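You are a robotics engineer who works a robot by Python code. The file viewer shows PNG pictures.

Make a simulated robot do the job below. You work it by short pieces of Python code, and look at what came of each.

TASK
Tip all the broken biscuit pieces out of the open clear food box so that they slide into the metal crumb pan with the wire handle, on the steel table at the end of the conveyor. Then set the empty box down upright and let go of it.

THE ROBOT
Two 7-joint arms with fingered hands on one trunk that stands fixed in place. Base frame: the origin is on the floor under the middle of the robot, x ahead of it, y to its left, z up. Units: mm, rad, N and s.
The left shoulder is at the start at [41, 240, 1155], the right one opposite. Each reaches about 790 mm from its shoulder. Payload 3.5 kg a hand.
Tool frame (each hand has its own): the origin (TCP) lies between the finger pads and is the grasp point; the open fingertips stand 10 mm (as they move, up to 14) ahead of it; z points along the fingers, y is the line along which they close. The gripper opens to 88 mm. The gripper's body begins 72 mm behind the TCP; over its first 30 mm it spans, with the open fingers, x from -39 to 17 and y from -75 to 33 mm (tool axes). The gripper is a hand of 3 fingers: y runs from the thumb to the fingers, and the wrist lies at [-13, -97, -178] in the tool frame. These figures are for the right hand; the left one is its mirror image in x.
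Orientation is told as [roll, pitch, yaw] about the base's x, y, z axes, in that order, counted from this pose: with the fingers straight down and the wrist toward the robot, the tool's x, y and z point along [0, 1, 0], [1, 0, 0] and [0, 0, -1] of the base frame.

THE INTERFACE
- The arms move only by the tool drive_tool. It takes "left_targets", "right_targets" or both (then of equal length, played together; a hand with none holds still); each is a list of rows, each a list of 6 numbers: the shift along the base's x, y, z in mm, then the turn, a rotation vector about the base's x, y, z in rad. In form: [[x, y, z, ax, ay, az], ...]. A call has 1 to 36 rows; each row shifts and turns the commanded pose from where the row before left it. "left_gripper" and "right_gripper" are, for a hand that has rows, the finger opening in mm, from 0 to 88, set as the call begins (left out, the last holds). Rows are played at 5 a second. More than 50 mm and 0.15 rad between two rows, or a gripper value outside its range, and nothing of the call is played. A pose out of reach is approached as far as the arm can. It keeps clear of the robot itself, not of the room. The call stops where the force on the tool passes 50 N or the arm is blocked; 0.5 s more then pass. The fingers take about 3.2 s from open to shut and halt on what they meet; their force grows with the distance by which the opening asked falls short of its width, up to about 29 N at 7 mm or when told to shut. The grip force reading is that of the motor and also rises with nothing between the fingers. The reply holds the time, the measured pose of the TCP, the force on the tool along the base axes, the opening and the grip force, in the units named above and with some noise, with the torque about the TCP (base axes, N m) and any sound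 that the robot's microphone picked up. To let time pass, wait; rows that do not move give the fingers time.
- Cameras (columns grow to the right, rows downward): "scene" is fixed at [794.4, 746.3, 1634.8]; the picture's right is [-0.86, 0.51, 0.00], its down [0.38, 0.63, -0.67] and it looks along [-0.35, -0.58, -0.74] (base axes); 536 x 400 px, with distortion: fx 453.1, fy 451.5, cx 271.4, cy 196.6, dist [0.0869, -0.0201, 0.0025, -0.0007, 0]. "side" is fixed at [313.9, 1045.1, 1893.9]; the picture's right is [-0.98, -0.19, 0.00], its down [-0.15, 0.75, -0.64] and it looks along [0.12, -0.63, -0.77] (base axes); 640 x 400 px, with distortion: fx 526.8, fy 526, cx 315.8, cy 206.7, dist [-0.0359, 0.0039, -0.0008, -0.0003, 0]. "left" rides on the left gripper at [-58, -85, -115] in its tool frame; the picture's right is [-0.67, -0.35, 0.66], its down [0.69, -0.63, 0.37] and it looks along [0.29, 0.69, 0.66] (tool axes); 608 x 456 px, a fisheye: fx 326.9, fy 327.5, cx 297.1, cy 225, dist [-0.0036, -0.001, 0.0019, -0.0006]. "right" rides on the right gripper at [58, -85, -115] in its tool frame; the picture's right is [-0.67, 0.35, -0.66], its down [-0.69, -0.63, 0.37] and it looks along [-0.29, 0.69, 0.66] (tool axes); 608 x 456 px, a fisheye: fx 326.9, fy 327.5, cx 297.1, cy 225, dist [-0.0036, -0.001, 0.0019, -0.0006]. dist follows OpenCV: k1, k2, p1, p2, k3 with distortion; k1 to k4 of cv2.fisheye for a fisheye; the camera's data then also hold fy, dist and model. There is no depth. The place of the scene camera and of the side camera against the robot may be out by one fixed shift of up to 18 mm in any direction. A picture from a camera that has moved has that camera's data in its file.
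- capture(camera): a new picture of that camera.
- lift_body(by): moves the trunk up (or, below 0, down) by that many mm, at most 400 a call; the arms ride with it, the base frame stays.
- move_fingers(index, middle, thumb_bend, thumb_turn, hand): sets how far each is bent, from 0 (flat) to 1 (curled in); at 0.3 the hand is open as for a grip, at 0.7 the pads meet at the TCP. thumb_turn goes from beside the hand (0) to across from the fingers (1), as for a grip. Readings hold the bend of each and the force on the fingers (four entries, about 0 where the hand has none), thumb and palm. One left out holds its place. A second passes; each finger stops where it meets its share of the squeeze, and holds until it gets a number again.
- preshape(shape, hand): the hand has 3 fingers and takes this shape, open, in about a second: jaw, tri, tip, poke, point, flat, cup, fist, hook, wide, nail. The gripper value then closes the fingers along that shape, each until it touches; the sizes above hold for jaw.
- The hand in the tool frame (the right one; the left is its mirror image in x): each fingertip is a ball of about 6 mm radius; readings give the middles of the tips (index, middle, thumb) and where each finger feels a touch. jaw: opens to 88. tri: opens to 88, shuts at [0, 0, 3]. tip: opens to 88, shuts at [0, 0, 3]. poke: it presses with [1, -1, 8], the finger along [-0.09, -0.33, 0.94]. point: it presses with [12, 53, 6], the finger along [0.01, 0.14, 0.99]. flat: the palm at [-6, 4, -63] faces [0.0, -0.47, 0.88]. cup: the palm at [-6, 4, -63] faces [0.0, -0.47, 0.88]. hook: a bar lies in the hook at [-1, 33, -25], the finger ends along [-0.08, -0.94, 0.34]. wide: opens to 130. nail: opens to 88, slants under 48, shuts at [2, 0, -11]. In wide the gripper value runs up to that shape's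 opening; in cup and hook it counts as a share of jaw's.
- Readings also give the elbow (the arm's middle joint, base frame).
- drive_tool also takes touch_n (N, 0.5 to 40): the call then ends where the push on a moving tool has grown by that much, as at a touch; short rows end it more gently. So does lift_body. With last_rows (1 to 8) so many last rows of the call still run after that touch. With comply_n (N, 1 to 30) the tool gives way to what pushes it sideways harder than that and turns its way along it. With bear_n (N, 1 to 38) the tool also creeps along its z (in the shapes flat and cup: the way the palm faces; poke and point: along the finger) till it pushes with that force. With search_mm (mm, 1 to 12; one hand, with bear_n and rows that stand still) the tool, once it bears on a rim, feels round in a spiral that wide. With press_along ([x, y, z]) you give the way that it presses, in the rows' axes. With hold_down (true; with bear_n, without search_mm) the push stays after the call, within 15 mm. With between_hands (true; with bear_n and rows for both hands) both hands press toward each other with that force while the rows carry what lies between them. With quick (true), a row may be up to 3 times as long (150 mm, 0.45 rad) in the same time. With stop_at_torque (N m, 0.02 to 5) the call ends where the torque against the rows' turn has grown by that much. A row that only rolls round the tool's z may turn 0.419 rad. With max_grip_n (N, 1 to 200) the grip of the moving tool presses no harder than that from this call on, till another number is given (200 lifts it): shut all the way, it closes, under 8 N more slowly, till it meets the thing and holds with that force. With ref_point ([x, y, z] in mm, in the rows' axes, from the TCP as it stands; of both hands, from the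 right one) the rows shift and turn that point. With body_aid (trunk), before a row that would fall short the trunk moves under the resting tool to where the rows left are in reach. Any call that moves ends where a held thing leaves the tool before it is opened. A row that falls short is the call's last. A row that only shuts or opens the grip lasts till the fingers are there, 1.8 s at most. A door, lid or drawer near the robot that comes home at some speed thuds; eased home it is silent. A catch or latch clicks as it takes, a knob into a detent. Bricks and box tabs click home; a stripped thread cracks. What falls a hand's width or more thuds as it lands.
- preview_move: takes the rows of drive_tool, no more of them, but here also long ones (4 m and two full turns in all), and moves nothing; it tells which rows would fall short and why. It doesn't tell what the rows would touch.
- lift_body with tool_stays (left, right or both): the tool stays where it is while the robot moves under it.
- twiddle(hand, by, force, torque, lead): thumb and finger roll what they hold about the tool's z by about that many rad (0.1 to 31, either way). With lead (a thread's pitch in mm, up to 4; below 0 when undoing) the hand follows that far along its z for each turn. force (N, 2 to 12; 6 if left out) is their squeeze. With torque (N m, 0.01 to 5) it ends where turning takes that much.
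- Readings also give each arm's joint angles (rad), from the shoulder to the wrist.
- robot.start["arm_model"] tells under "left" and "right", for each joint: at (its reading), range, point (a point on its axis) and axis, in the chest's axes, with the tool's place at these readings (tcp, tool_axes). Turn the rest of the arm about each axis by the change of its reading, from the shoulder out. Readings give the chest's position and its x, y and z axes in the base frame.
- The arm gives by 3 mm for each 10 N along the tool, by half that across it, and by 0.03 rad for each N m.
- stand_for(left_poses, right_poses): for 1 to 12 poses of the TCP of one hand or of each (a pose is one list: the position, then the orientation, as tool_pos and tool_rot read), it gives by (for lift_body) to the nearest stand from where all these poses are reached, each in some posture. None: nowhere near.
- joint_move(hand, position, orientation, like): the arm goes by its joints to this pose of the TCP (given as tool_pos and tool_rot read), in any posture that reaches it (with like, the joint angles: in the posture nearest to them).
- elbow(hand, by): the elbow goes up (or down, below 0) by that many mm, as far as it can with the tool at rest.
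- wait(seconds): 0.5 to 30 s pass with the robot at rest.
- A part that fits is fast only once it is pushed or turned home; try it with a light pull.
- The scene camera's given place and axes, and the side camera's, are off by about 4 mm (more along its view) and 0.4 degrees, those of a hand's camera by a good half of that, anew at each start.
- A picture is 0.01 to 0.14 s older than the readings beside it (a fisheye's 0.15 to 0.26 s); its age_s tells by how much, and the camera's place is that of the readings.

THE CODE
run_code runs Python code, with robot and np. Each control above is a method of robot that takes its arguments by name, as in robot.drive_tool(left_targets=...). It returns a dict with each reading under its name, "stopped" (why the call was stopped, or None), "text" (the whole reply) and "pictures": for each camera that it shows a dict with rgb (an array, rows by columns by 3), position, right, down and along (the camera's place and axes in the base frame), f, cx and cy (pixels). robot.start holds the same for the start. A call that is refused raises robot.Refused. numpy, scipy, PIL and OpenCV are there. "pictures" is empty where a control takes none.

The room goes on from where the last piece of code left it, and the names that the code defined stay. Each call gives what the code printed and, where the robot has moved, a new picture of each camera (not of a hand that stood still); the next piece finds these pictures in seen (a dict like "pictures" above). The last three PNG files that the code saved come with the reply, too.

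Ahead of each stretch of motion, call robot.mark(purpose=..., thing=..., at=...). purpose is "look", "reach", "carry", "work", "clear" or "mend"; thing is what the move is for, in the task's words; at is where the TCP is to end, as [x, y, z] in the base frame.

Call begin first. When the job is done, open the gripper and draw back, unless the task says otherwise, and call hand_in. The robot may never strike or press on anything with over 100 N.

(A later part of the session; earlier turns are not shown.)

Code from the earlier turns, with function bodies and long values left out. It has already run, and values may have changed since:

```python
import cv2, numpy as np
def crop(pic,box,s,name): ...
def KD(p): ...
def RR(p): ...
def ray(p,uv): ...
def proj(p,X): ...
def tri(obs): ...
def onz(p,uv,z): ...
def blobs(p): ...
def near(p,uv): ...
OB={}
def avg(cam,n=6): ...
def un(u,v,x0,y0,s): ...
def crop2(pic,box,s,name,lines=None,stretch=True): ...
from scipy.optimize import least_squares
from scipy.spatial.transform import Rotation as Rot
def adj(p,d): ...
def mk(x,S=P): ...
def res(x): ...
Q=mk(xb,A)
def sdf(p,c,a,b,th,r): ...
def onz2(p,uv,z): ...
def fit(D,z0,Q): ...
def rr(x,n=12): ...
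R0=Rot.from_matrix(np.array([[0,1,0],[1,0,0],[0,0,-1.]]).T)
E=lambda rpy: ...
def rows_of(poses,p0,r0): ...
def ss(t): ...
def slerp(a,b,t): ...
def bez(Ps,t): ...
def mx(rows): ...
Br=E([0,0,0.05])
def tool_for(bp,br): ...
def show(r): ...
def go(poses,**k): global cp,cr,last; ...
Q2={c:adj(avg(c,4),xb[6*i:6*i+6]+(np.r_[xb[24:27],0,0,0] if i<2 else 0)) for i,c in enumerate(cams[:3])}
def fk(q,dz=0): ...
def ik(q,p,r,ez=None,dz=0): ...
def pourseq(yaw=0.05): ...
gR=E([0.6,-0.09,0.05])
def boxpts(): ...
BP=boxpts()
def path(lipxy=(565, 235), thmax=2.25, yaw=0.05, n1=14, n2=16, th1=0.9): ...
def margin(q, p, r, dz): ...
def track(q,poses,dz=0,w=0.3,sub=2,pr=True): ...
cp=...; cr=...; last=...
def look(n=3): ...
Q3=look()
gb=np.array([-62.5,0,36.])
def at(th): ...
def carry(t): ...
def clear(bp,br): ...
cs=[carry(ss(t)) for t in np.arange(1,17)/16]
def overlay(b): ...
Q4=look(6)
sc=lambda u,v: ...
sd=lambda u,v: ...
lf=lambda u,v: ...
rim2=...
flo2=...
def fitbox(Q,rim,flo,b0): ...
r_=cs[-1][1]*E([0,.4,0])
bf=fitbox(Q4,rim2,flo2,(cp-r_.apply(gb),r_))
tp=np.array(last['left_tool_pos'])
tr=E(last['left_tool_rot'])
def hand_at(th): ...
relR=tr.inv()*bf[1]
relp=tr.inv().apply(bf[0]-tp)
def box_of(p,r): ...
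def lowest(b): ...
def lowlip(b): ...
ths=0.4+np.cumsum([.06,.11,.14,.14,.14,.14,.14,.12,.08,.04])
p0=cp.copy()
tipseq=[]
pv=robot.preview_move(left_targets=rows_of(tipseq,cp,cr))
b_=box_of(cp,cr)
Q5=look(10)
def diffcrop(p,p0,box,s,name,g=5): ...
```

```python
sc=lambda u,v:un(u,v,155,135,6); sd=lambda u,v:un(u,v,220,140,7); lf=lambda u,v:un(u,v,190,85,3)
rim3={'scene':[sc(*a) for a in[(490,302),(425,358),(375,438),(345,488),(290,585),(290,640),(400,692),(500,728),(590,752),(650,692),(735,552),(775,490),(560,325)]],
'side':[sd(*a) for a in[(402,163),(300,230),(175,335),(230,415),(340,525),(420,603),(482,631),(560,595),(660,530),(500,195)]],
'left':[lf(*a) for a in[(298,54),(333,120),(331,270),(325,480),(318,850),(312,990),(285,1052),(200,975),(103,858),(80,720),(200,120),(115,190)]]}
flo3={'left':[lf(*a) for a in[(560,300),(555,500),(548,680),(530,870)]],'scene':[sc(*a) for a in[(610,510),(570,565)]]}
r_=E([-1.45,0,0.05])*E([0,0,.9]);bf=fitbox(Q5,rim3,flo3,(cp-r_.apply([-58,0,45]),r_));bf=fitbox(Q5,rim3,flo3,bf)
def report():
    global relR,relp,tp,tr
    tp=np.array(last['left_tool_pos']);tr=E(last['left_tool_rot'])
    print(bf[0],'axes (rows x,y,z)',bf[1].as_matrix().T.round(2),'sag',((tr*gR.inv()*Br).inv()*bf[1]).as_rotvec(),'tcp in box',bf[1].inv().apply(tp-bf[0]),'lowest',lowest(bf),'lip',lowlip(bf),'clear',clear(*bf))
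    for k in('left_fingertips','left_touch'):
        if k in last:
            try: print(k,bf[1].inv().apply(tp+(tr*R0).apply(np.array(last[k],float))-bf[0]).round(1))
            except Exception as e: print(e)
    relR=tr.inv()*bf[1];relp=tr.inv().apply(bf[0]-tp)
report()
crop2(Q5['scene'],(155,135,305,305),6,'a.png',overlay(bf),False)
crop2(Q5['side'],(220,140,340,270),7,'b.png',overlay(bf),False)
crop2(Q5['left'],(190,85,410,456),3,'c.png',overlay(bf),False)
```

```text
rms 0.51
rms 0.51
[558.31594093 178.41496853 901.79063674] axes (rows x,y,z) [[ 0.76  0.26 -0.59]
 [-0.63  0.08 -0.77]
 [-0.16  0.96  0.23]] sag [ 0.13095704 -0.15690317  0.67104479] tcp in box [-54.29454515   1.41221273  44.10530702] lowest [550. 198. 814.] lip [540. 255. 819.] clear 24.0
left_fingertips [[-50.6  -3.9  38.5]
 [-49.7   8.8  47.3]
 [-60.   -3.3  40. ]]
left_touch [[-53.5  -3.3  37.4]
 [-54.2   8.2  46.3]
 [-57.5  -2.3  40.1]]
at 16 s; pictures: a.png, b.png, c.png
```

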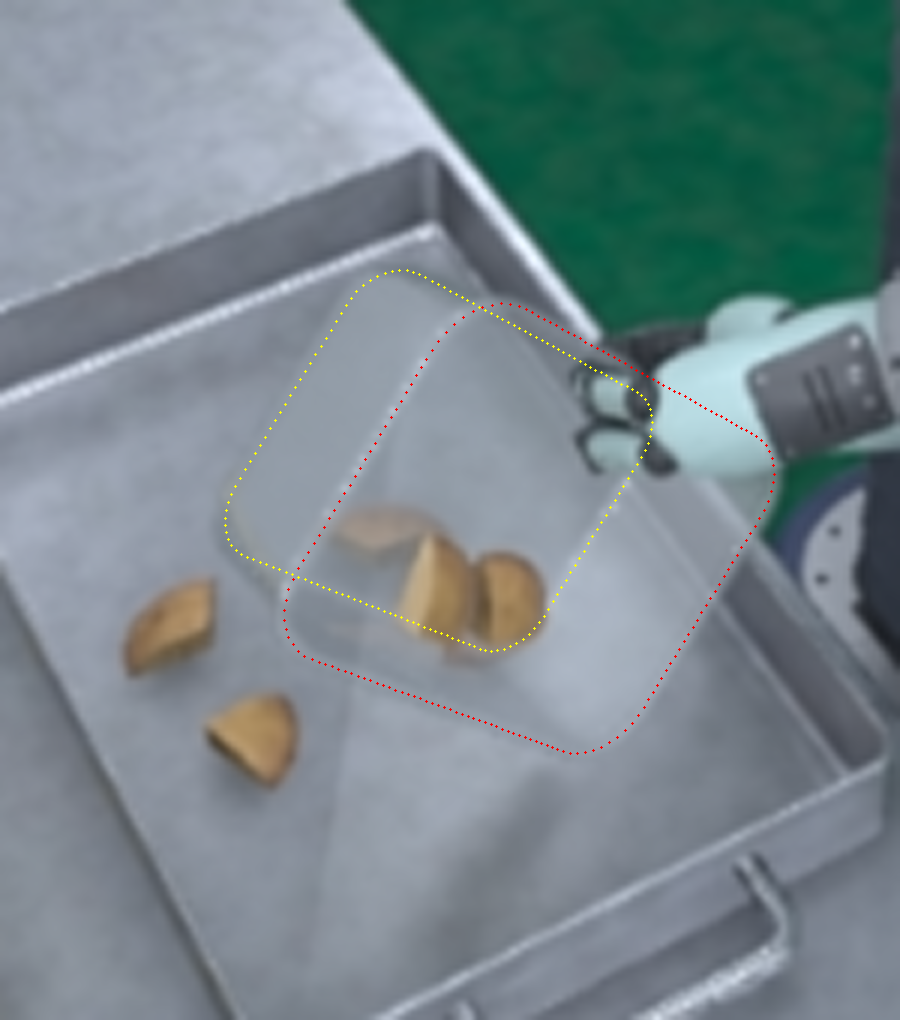

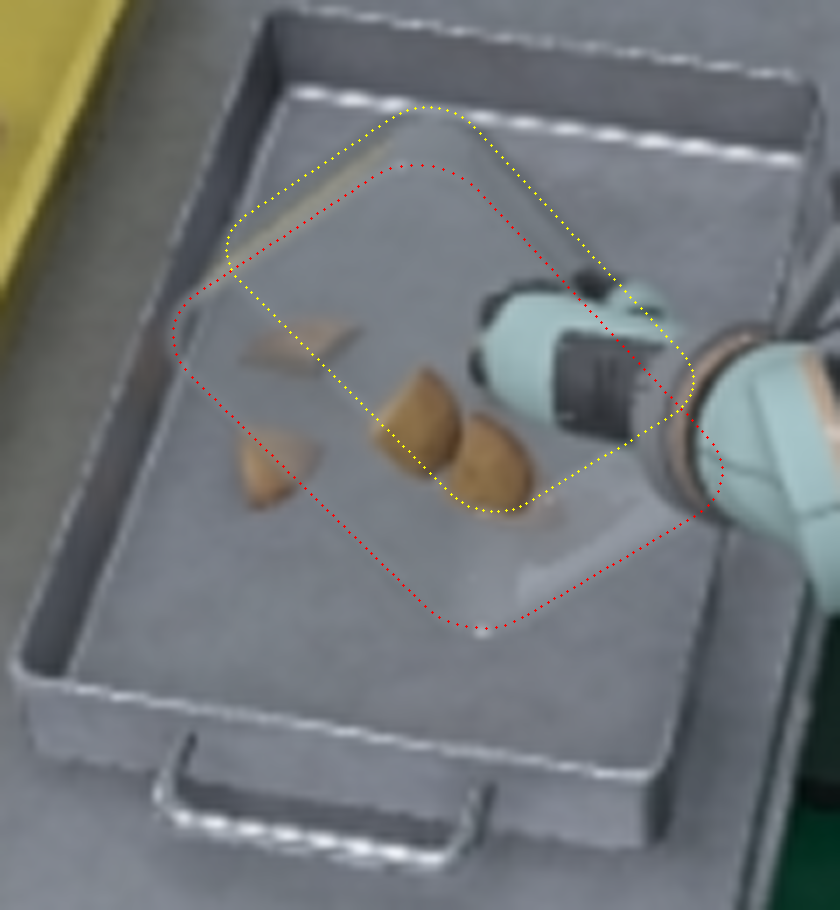

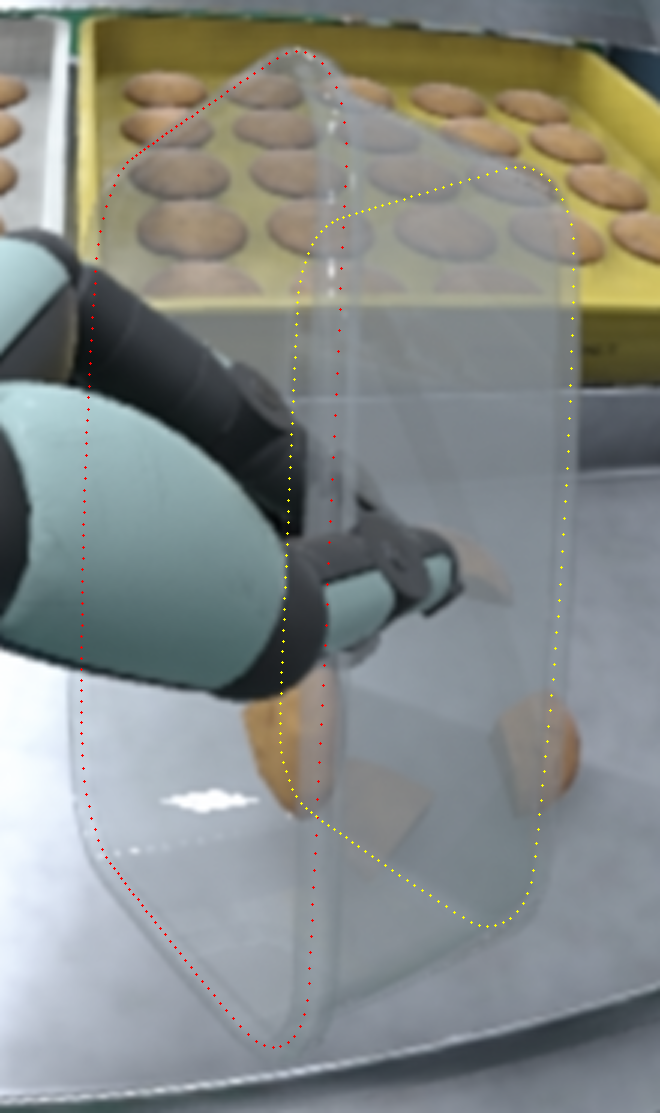

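```python
l0=lowlip(bf).astype(float);l1=np.array([565,240,821.])
p0,r0=cp.copy(),cr
def tip2(u):
    D=E([0,0.15*min(u,1),0])*E([-0.74*u,0,0]);return l0+(l1-l0)*min(u,1)+D.apply(p0-l0),D*r0
us=np.cumsum([.05,.1,.13,.13,.12,.11,.1,.1,.08,.05,.03])
seq=[tip2(u) for u in us]
for s_ in seq:print(s_[0].round(),lowest(box_of(*s_)),lowlip(box_of(*s_)),clear(*box_of(*s_)),box_of(*s_)[1].apply([0,0,1]).round(2))
T=track(np.array(last['left_joint angles']),seq);print(T[-1].round(2),fk(T[-1])[0].round())
pv=robot.preview_move(left_targets=rows_of(seq,cp,cr));print(pv['text'])
if 'every row is in reach' in pv['text']:
    robot.mark(purpose='work',thing='broken biscuit pieces in the clear food box',at=[float(a) for a in seq[-1][0].round()])
    go(seq)
Q6=look(6);b_=box_of(cp,cr)
crop2(Q6['scene'],(155,135,305,305),6,'a.png',overlay(b_),False)
crop2(Q6['side'],(220,140,340,270),7,'b.png',overlay(b_),False)
crop2(Q6['left'],(150,60,470,456),2,'c.png',overlay(b_),False)
```

```text
[511. 211. 945.] [550. 197. 816.] [541. 255. 819.] 27.0 [-0.15  0.97  0.2 ]
[516. 219. 949.] [545. 254. 817.] [543. 254. 819.] 34.0 [-0.15  0.98  0.13]
[522. 229. 952.] [548. 252. 817.] [547. 252. 819.] 39.0 [-0.15  0.99  0.03]
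[528. 240. 954.] [552. 250. 817.] [550. 250. 820.] 43.0 [-0.15  0.99 -0.06]
[533. 250. 955.] [555. 248. 817.] [556. 248. 820.] 47.0 [-0.16  0.98 -0.14]
[538. 259. 955.] [557. 246. 817.] [559. 247. 820.] 50.0 [-0.17  0.96 -0.22]
[542. 267. 954.] [560. 244. 818.] [561. 245. 820.] 53.0 [-0.18  0.94 -0.29]
[547. 276. 952.] [562. 243. 818.] [564. 244. 820.] 51.0 [-0.2   0.92 -0.35]
[550. 282. 950.] [564. 241. 818.] [566. 243. 820.] 48.0 [-0.21  0.89 -0.4 ]
[552. 286. 949.] [565. 240. 818.] [571. 243. 820.] 46.0 [-0.22  0.88 -0.43]
[553. 288. 948.] [566. 240. 818.] [571. 242. 820.] 45.0 [-0.22  0.87 -0.45]
[ 0.38  0.48  0.31  1.45  2.07 -1.3   0.93] [[  51.  173. 1151.]
 [  58.  240. 1152.]
 [  81.  280. 1074.]
 [ 161.  377.  903.]
 [ 252.  410.  900.]
 [ 435.  453.  949.]
 [ 472.  413.  943.]
 [ 553.  288.  948.]]
every row is in reach
left fingertips at the last pose, as now bent (base frame): [[560.0, 285.0, 951.0], [550.0, 287.0, 940.0], [553.0, 288.0, 956.0]]
(11, np.float64(12.6), np.float64(0.098))
stopped None
time_s: 18.3
left_tool_pos: [552.7, 289.3, 947.1]
left_tool_rot: [-1.629, 0.24, 0.108]
left_force: [0.0, -0.6, -0.6]
left_moment: [0.04, 0.03, 0.0]
left_gripper_width: 0.2
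left_grip_force: 28.8
left_shape: jaw
left_bend: [0.68, 0.72, 0.7, 0.97]
left_finger forces: [29.9, 5.0, 0.0, 0.0, 34.5, 0.0]
left_fingertips: [[-4.0, 6.3, 4.2], [7.2, 1.6, 2.1], [-5.9, -2.6, 1.2]]
left_touch: [[-5.1, 3.9, 5.0], [5.5, -1.6, 2.3], [-4.0, 0.6, 2.2]]
left_joint angles: [0.375, 0.485, 0.309, 1.459, 2.07, -1.29, 0.93]
left_elbow: [158.4, 378.3, 902.8]
left joints allow a turn about the tool's z of: [1.396, -1.745]
trunk travel left (down, up): [-233.0, 222.0]
chest position: [14.1, 1.1, 1156.7]
chest axes: [[0.9911, -0.0002, -0.1331], [0.0, 1.0, -0.0012], [0.1331, 0.0012, 0.9911]]
at 18 s; pictures: scene, left, side, a.png, b.png, c.png
```

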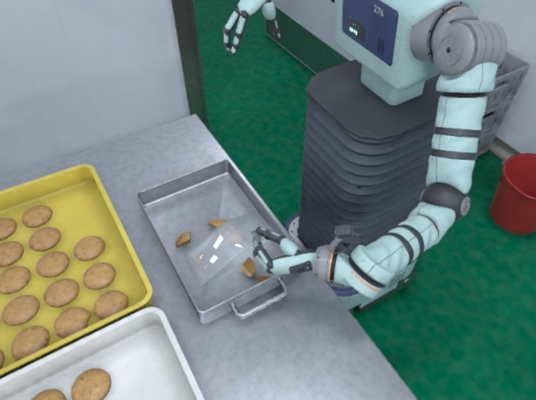

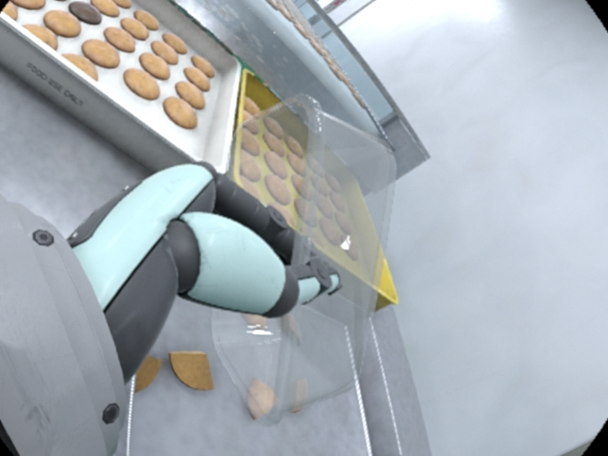

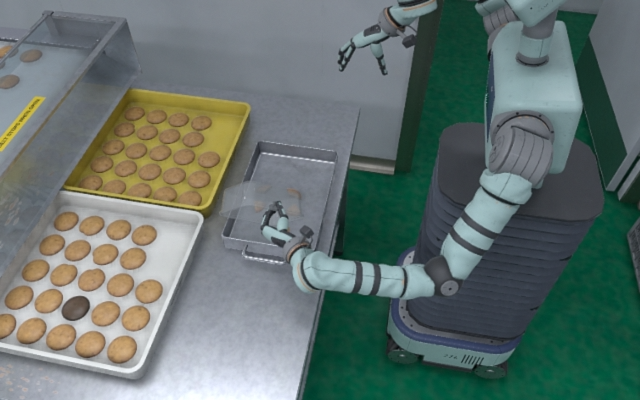

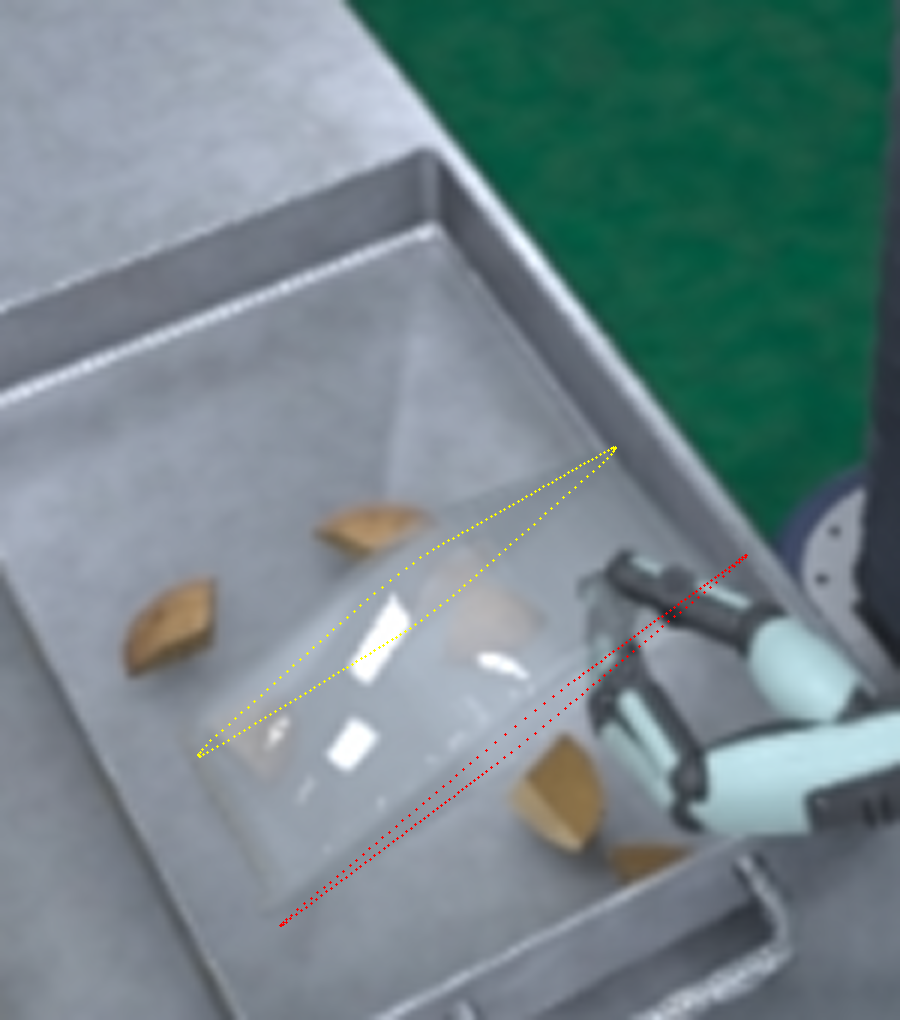

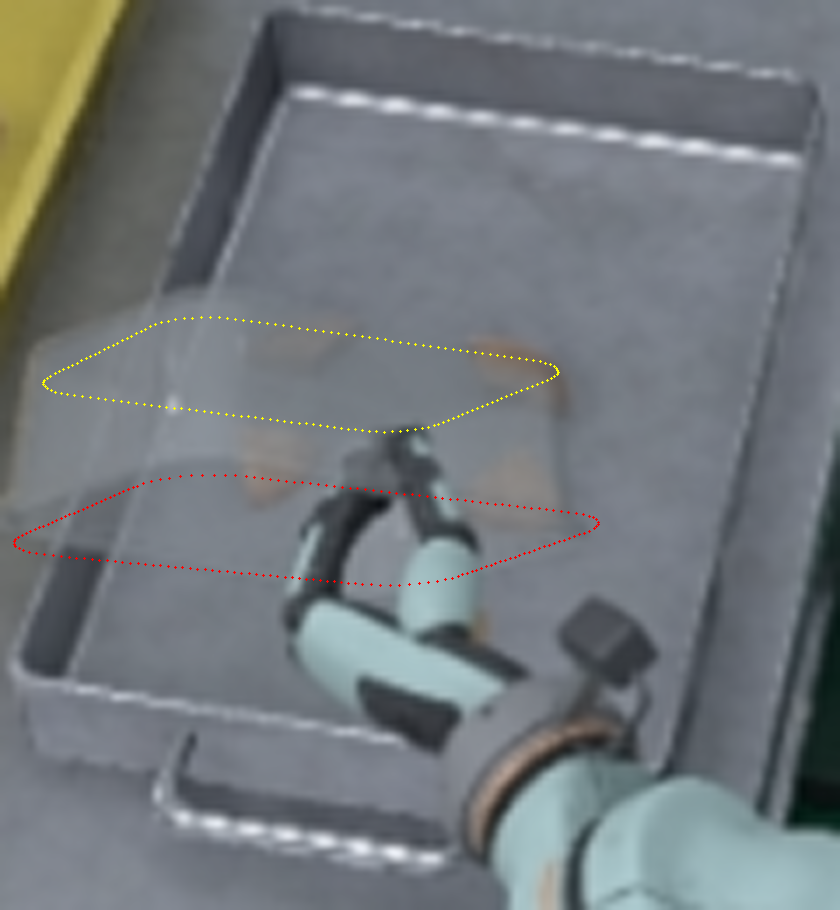

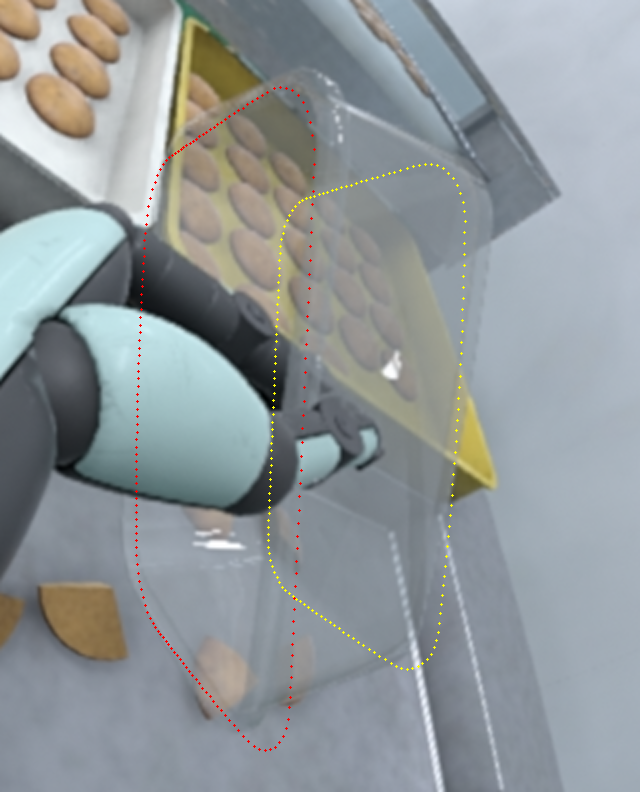

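```python
print(tri([(Q6['scene'],near(Q6['scene'],np.array([248,267]))),(Q6['left'],near(Q6['left'],np.array([193,368])))]),
      tri([(Q6['scene'],near(Q6['scene'],np.array([262,278]))),(Q6['left'],near(Q6['left'],np.array([146,372])))]))
p0,r0=cp.copy(),cr
hov=np.array([442,476,920.]);hR=E([0.6,-0.30,0.0])
N=22;ts=np.arange(1,N+1)/N
def trap(t,a=0.2):
    v=1/(1-a)
    return v*t*t/(2*a) if t<a else (1-v*(1-t)**2/(2*a) if t>1-a else v*(t-a/2))
seq=[(bez([p0,p0+[-10,-25,70],[470,330,1010],hov+[0,-5,70],hov],trap(t)),slerp(r0,hR,trap(t))) for t in ts]
for s_ in seq:
    nom=s_[1]*gR.inv()*Br;alt=nom*E([0,.4,0]);b2=(s_[0]-alt.apply([-57,0,44]),alt)
    print(s_[0].round(),lowest(box_of(*s_)),clear(*box_of(*s_)),lowest(b2),clear(*b2))
print(mx(rows_of(seq,cp,cr)))
pv=robot.preview_move(left_targets=rows_of(seq+[(hov-[0,0,95],hR)],cp,cr));print(pv['text'])
T=track(np.array(last['left_joint angles']),seq+[(hov-[0,0,95],hR)]);print(T[::4].round(2),fk(T[-1])[0].round())
```

```text
(array([557.7, 252.9, 797.4]), [0.3, 0.3]) (array([553.6, 266.3, 783.8]), [18.4, 18.4])
[553. 288. 950.] [566. 241. 819.] 45.0 [562. 238. 872.] 54.0
[552. 286. 955.] [565. 245. 822.] 47.0 [561. 240. 875.] 57.0
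[549. 284. 963.] [564. 253. 828.] 46.0 [559. 244. 880.] 60.0
[545. 284. 972.] [561. 267. 835.] 42.0 [556. 252. 886.] 65.0
[539. 286. 982.] [555. 286. 843.] 28.0 [627. 243. 892.] 71.0
[531. 291. 989.] [549. 309. 852.] 10.0 [620. 260. 895.] 70.0
[522. 299. 994.] [541. 335. 861.] 15.0 [612. 280. 898.] 71.0
[513. 310. 998.] [546. 305. 866.] 13.0 [604. 304. 901.] 68.0
[503. 323. 999.] [538. 335. 869.] 32.0 [577. 273. 903.] 65.0
[494. 338. 999.] [529. 367. 871.] 37.0 [568. 301. 898.] 56.0
[485. 355. 998.] [514. 397. 875.] 63.0 [560. 331. 893.] 50.0
[476. 373. 994.] [506. 430. 878.] 93.0 [552. 362. 889.] 57.0
[468. 391. 990.] [499. 462. 882.] 116.0 [553. 391. 884.] 62.0
[461. 409. 984.] [493. 493. 887.] 130.0 [547. 423. 880.] 81.0
[455. 426. 977.] [488. 522. 891.] 136.0 [542. 453. 876.] 94.0
[450. 442. 968.] [477. 544. 895.] 135.0 [538. 482. 872.] 98.0
[446. 455. 958.] [417. 510. 892.] 125.0 [535. 507. 869.] 93.0
[444. 466. 946.] [413. 521. 888.] 109.0 [540. 524. 865.] 79.0
[443. 472. 935.] [413. 524. 882.] 95.0 [544. 531. 862.] 62.0
[442. 475. 927.] [413. 531. 878.] 86.0 [544. 539. 858.] 50.0
[442. 476. 922.] [413. 534. 875.] 80.0 [546. 535. 856.] 44.0
[442. 476. 920.] [417. 527. 874.] 79.0 [546. 416. 855.] 42.0
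(22, np.float64(20.2), np.float64(0.129))
every row is in reach
left fingertips at the last pose, as now bent (base frame): [[449.0, 475.0, 821.0], [442.0, 484.0, 828.0], [442.0, 472.0, 819.0]]
[[ 0.38  0.49  0.31  1.46  2.06 -1.29  0.93]
 [ 0.36  0.65  0.25  1.71  1.82 -1.3   1.11]
 [ 0.31  0.89  0.25  1.95  1.65 -1.45  1.22]
 [ 0.17  1.04  0.31  2.1   1.45 -1.56  1.11]
 [ 0.    1.03  0.29  2.2   1.01 -1.52  0.89]
 [-0.06  0.98  0.11  2.22  0.52 -1.43  0.82]] [[  51.  173. 1151.]
 [  49.  240. 1152.]
 [  34.  309. 1095.]
 [  29.  467.  953.]
 [ 122.  455.  936.]
 [ 304.  386.  943.]
 [ 346.  411.  919.]
 [ 442.  476.  825.]]
at 18 s; pictures: scene, side
```

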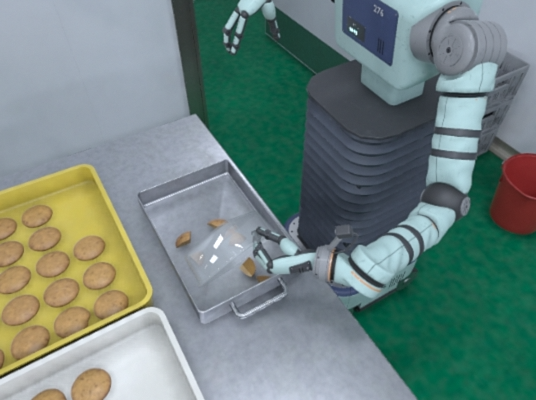

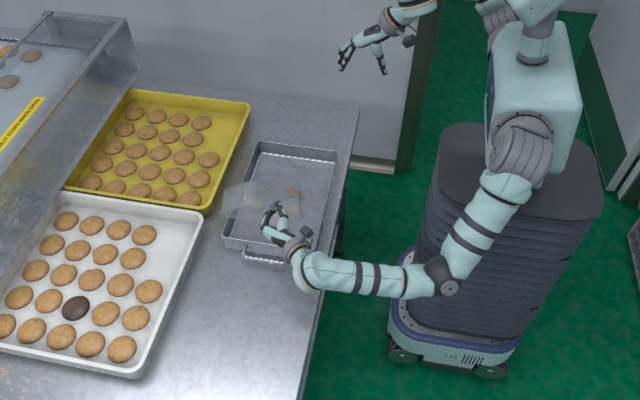

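```python
seq=[(bez([p0,p0+[-10,-35,135],[470,310,1015],hov+[0,-5,60],hov],trap(t)),slerp(r0,hR,trap(t))) for t in ts]
cl=[clear(*box_of(*s_)) for s_ in seq];print(np.array(cl))
pv=robot.preview_move(left_targets=rows_of(seq+[(hov-[0,0,95],hR)],cp,cr));print(pv['text'])
if 'every row is in reach' in pv['text'] and min(cl)>=28:
    robot.mark(purpose='carry',thing='empty clear food box',at=[440,476,828])
    go(seq)
Q7=look(8);alt=cr*gR.inv()*Br*E([0,.25,0]);b_=(cp-alt.apply([-57,0,44]),alt)
crop2(Q7['scene'],(270,220,430,390),6,'a.png')
crop2(Q7['side'],(220,215,340,350),7,'b.png')
crop2(Q7['left'],(200,30,480,420),3,'c.png')
```

```text
[ 46.  51.  55.  54.  44.  38.  43.  41.  43.  54.  68.  94. 117. 129.
 134. 132. 122. 106.  93.  85.  80.  79.]
every row is in reach
left fingertips at the last pose, as now bent (base frame): [[449.0, 475.0, 821.0], [442.0, 484.0, 828.0], [442.0, 472.0, 819.0]]
(22, np.float64(22.6), np.float64(0.129))
stopped None
time_s: 23.0
left_tool_pos: [442.2, 477.1, 919.3]
left_tool_rot: [0.596, -0.302, -0.002]
left_force: [0.0, 0.2, -1.0]
left_moment: [0.04, 0.02, -0.01]
left_gripper_width: 0.2
left_grip_force: 28.8
left_shape: jaw
left_bend: [0.78, 0.7, 0.73, 1.0]
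left_finger forces: [5.2, 27.2, 0.0, 0.0, 33.6, 0.0]
left_fingertips: [[-3.7, -13.5, -5.6], [9.0, 5.3, 2.8], [17.8, 10.7, -6.8]]
left_touch: [[-0.5, -14.4, -6.3], [12.0, 19.8, -12.9], [15.0, 11.7, -6.4]]
left_joint angles: [-0.056, 0.951, 0.11, 2.218, 0.503, -1.428, 0.796]
left_elbow: [40.5, 487.8, 979.1]
left joints allow a turn about the tool's z of: [5.236, -3.316]
trunk travel left (down, up): [-233.0, 222.0]
chest position: [11.9, 2.1, 1155.6]
chest axes: [[0.9911, -0.0002, -0.1328], [0.0, 1.0, -0.0015], [0.1328, 0.0015, 0.9911]]
at 23 s; pictures: scene, left, side, a.png, b.png, c.png
```

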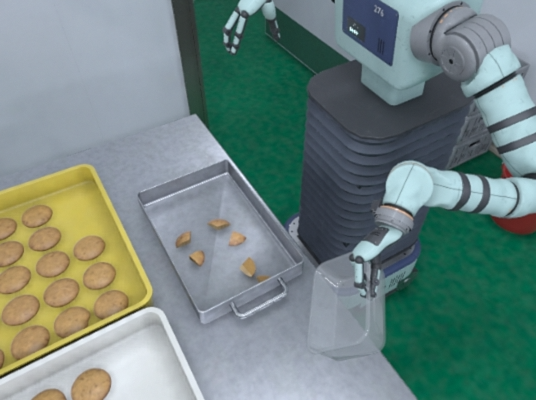

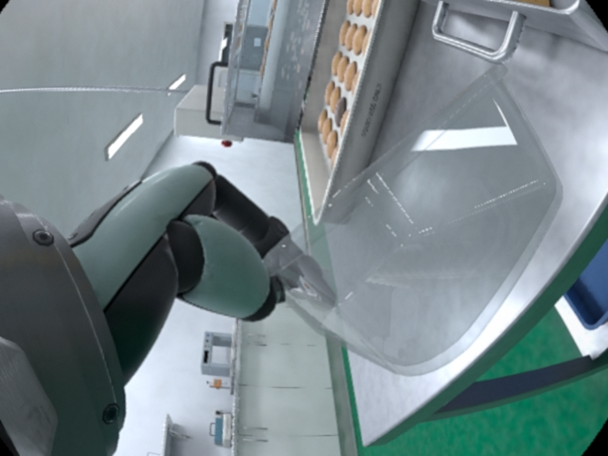

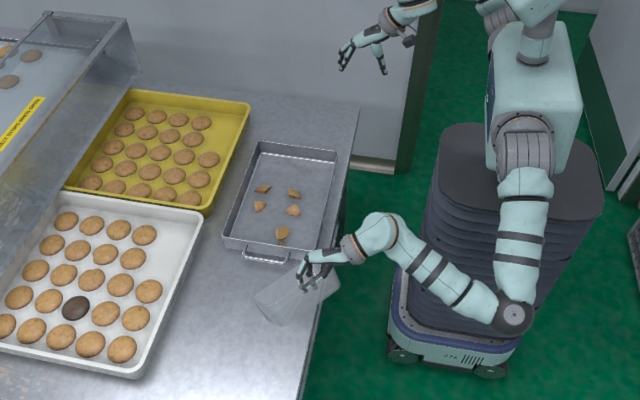

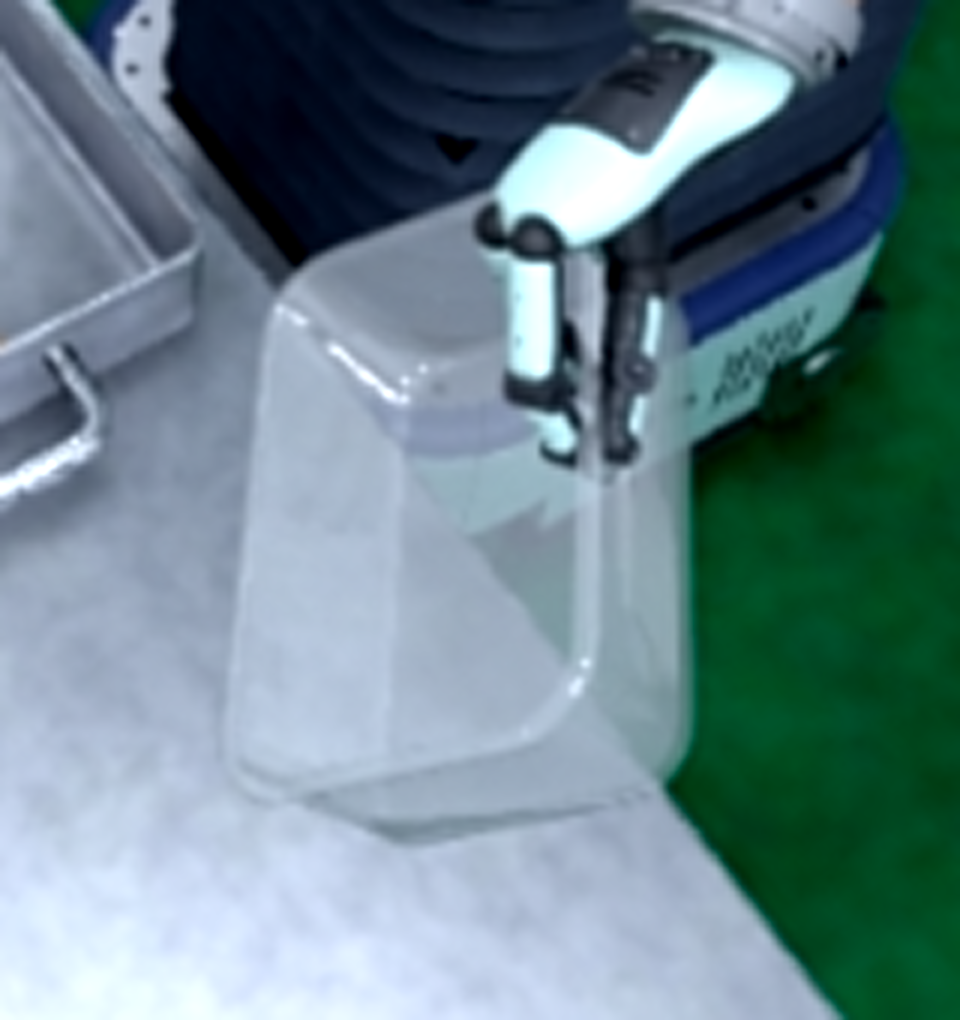

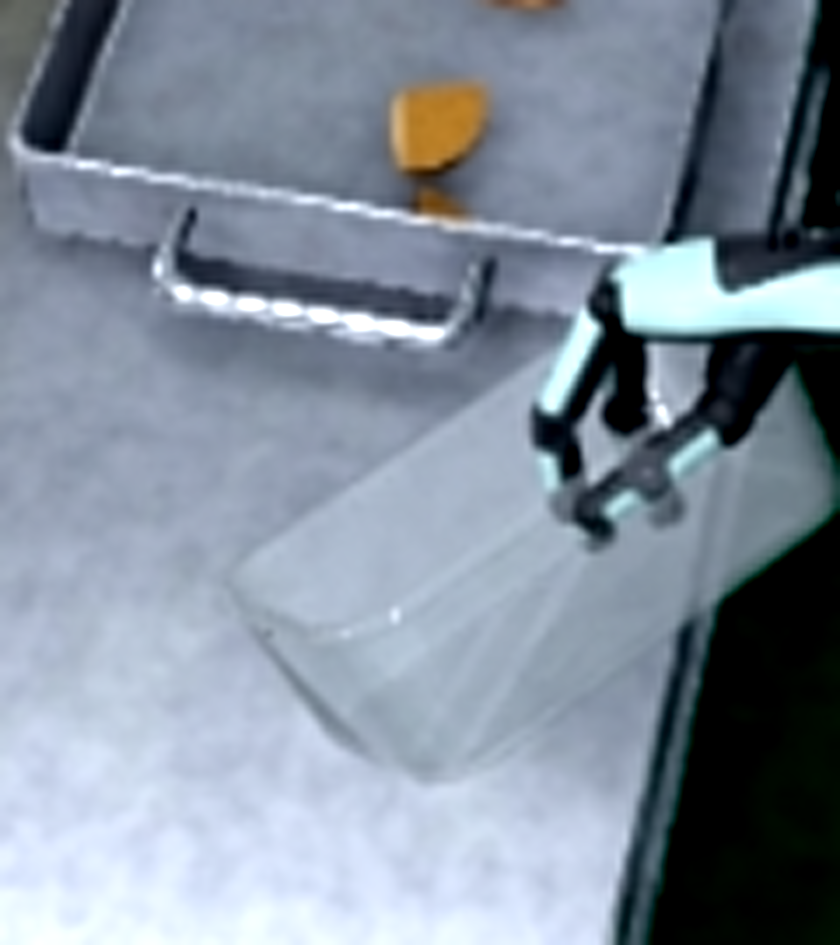

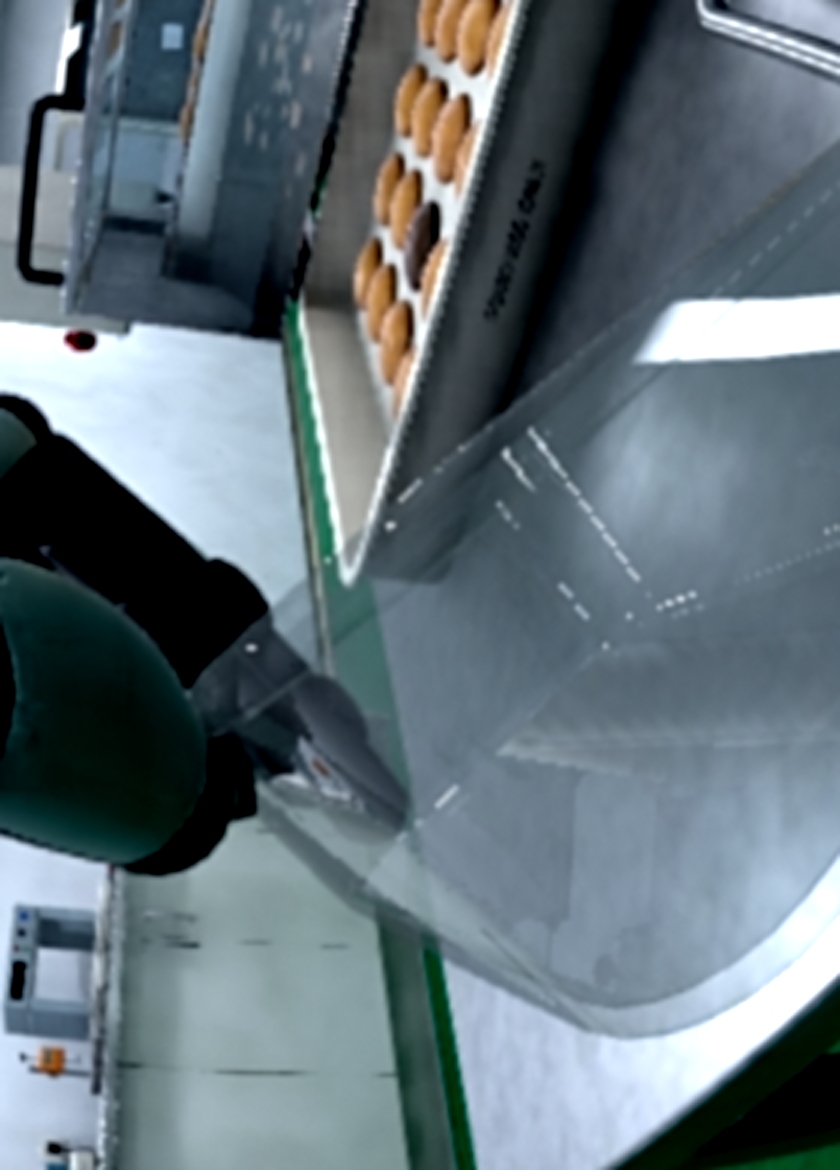

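```python
sc=lambda u,v:un(u,v,270,220,6); sd=lambda u,v:un(u,v,220,215,7); lf=lambda u,v:un(u,v,200,30,3)
rim4={'scene':[sc(*a) for a in[(285,305),(265,380),(245,600),(232,750),(265,793),(400,768),(520,738),(578,682),(585,600),(588,450),(585,300),(400,232),(320,264)]],
'side':[sd(*a) for a in[(237,585),(268,628),(345,634),(395,615),(500,545),(400,467),(520,375)]],
'left':[lf(*a) for a in[(410,490),(465,448),(330,562)]]}
flo4={'scene':[sc(*a) for a in[(402,400),(393,600),(385,750),(430,368),(490,350)]],'side':[sd(*a) for a in[(435,772),(600,672),(780,545)]],'left':[lf(*a) for a in[(620,1004),(740,955),(830,860)]]}
best=[]
for e in([0,1.,-.8],[.3,1.1,-.9],[-.3,.8,-.6]):
    r_=E(e);bf=fitbox(Q7,rim4,flo4,(cp-r_.apply([-58,0,45]),r_));bf=fitbox(Q7,rim4,flo4,bf);print(bf[0],bf[1].as_euler('xyz'))
report()
crop2(Q7['scene'],(270,220,430,390),6,'a.png',overlay(bf),False)
crop2(Q7['side'],(230,215,360,350),7,'b.png',overlay(bf),False)
crop2(Q7['left'],(200,30,590,420),3,'c.png',overlay(bf),False)
```

```text
rms 0.42
rms 0.42
[450.65088211 477.23644237 859.50048246] [-0.0246516   0.80399499 -0.70260935]
rms 0.42
rms 0.42
[450.65086576 477.23642605 859.50047808] [-0.02465224  0.80399493 -0.70261015]
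rms 0.42
rms 0.42
[450.65086136 477.23642413 859.50047962] [-0.02465238  0.80399493 -0.70261034]
[450.65086136 477.23642413 859.50047962] axes (rows x,y,z) [[ 0.53 -0.45 -0.72]
 [ 0.63  0.77 -0.02]
 [ 0.57 -0.45  0.69]] sag [ 0.19479238  0.98221112 -0.68424465] tcp in box [-47.47726087  -6.4733002   36.76172454] lowest [519. 498. 817.] lip [557. 471. 853.] clear 43.0
left_fingertips [[-50.8 -19.9  30.7]
 [-52.3   3.1  38.1]
 [-62.4   5.2  47.6]]
left_touch [[-54.1 -19.1  30.2]
 [-57.6   3.9  59. ]
 [-59.6   4.6  48.3]]
at 23 s; pictures: a.png, b.png, c.png
```

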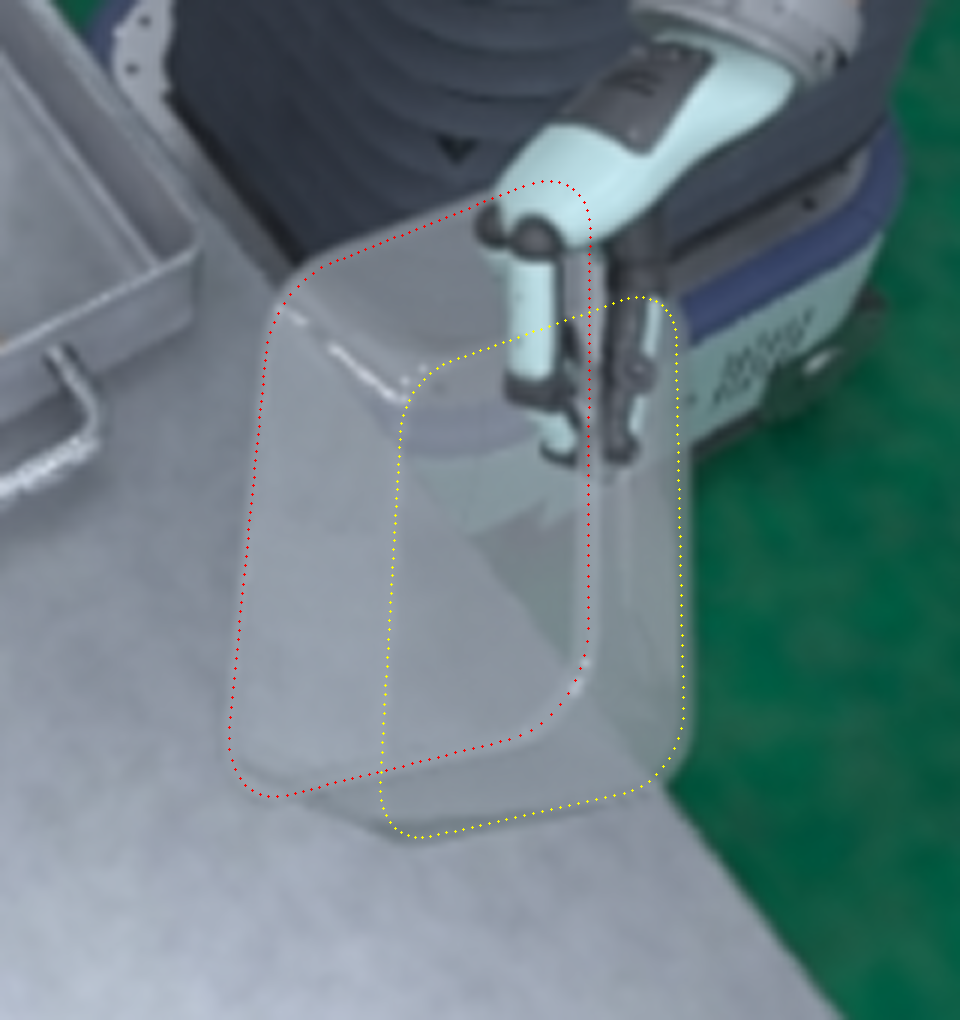

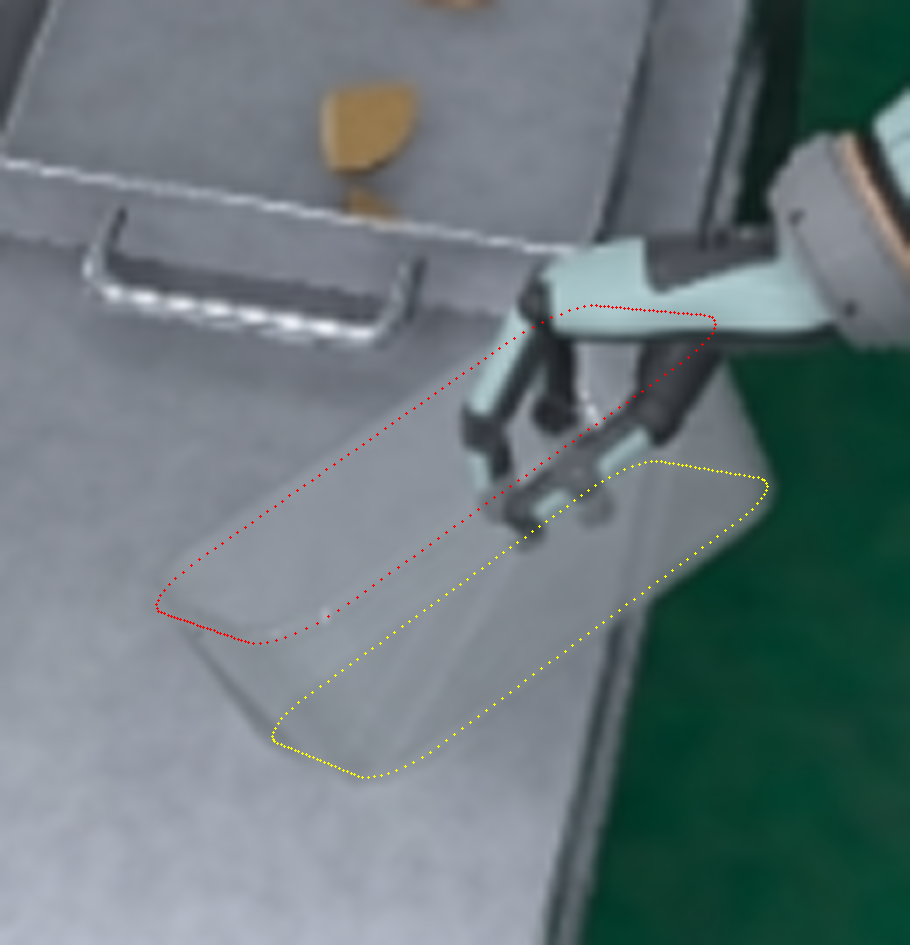

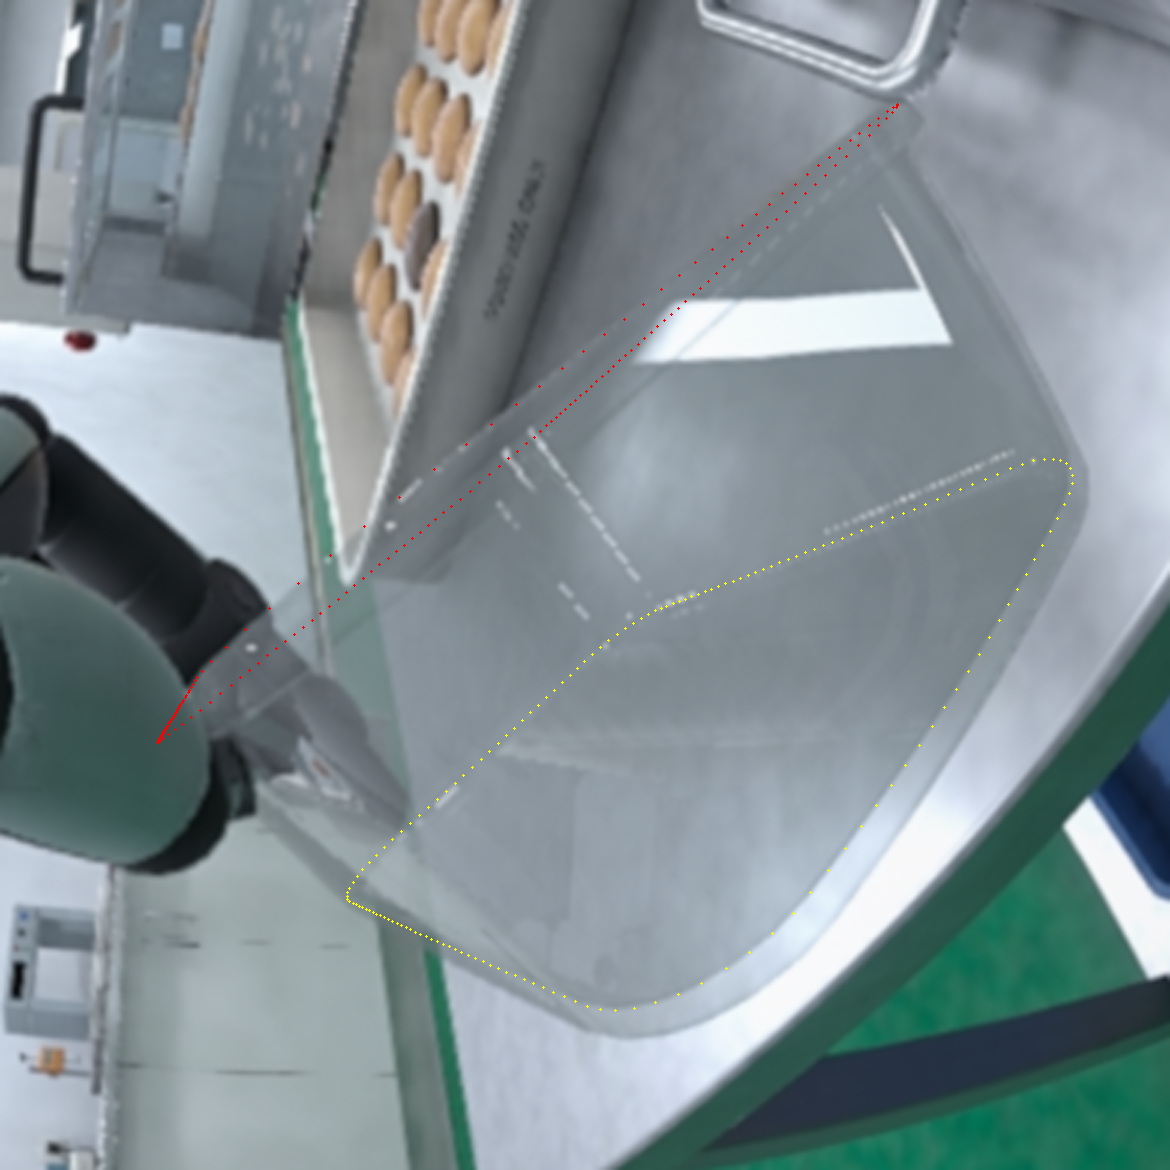

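```python
print('table corner',tri([(Q2['left'],(329,416)),(Q3['left'],(292.5,426)),(Q7['left'],(363,446)),(Q['left'],(270,411.5))]),tri([(Q['scene'],(195.5,114)),(Q['side'],(360,107.5)),(Q['right'],(283,430))]))
edge=bf[0]+bf[1].apply([57,0,0]);print(edge)
E1=np.array([562,484,787.5]);D=E([0,0,0.15])
p1=E1+D.apply(tp-edge);r1=D*cr
p0,r0=cp.copy(),cr
seq=[(bez([p0,p0+(p1-p0)*[.8,.8,0.1],p1],ss(t)),slerp(r0,r1,ss(t))) for t in np.arange(1,9)/8]
for s_ in seq:print(s_[0].round(),lowest(box_of(*s_)),clear(*box_of(*s_)))
b1=box_of(p1,r1);pin=np.array([-55,3,44.]);pw=b1[0]+b1[1].apply(pin);print('pinch',pw,pw-p1)
tz=(r1*R0).apply([0,0,1])
for a in(0,.3,.6,.9,1.1):
    br=Rot.from_rotvec(-a*tz)*b1[1];b=(pw-br.apply(pin),br);print(a,br.as_euler('xyz').round(2),lowest(b),clear(*b))
print(robot.preview_move(left_targets=rows_of(seq+[(np.array([450,490,826.]),E([.6,-.25,-.1]))],cp,cr))['text'])
```

```text
table corner (array([432.1, 790.5, 775.3]), [2.0, 4.1, 3.5, 1.3]) (array([ 429.7, -307.2,  780.4]), [1.1, 3.7, 3.4])
[480.83270261 451.67963434 818.45286149]
[447. 478. 920.] [523. 500. 818.] 43.0
[460. 482. 918.] [536. 506. 816.] 45.0
[477. 488. 915.] [552. 513. 814.] 36.0
[493. 494. 911.] [567. 521. 809.] 25.0
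[505. 498. 904.] [579. 528. 802.] 22.0
[514. 501. 897.] [587. 532. 795.] 21.0
[519. 503. 891.] [591. 535. 789.] 21.0
[520. 503. 888.] [592. 536. 786.] 21.0
pinch [524.91640291 511.64704942 898.63950963] [ 4.91407389  8.28532599 10.29237112]
0 [-0.02  0.81 -0.55] [592. 536. 786.] 21.0
0.3 [ 0.02  0.63 -0.29] [569. 434. 797.] 34.0
0.6 [-0.    0.44 -0.06] [610. 564. 811.] 51.0
0.9 [-0.06  0.27  0.16] [608. 588. 823.] 68.0
1.1 [-0.12  0.16  0.3 ] [597. 603. 830.] 71.0
every row is in reach
left fingertips at the last pose, as now bent (base frame): [[435.0, 486.0, 825.0], [455.0, 499.0, 830.0], [457.0, 501.0, 844.0]]
at 23 s; pictures: scene, side
```

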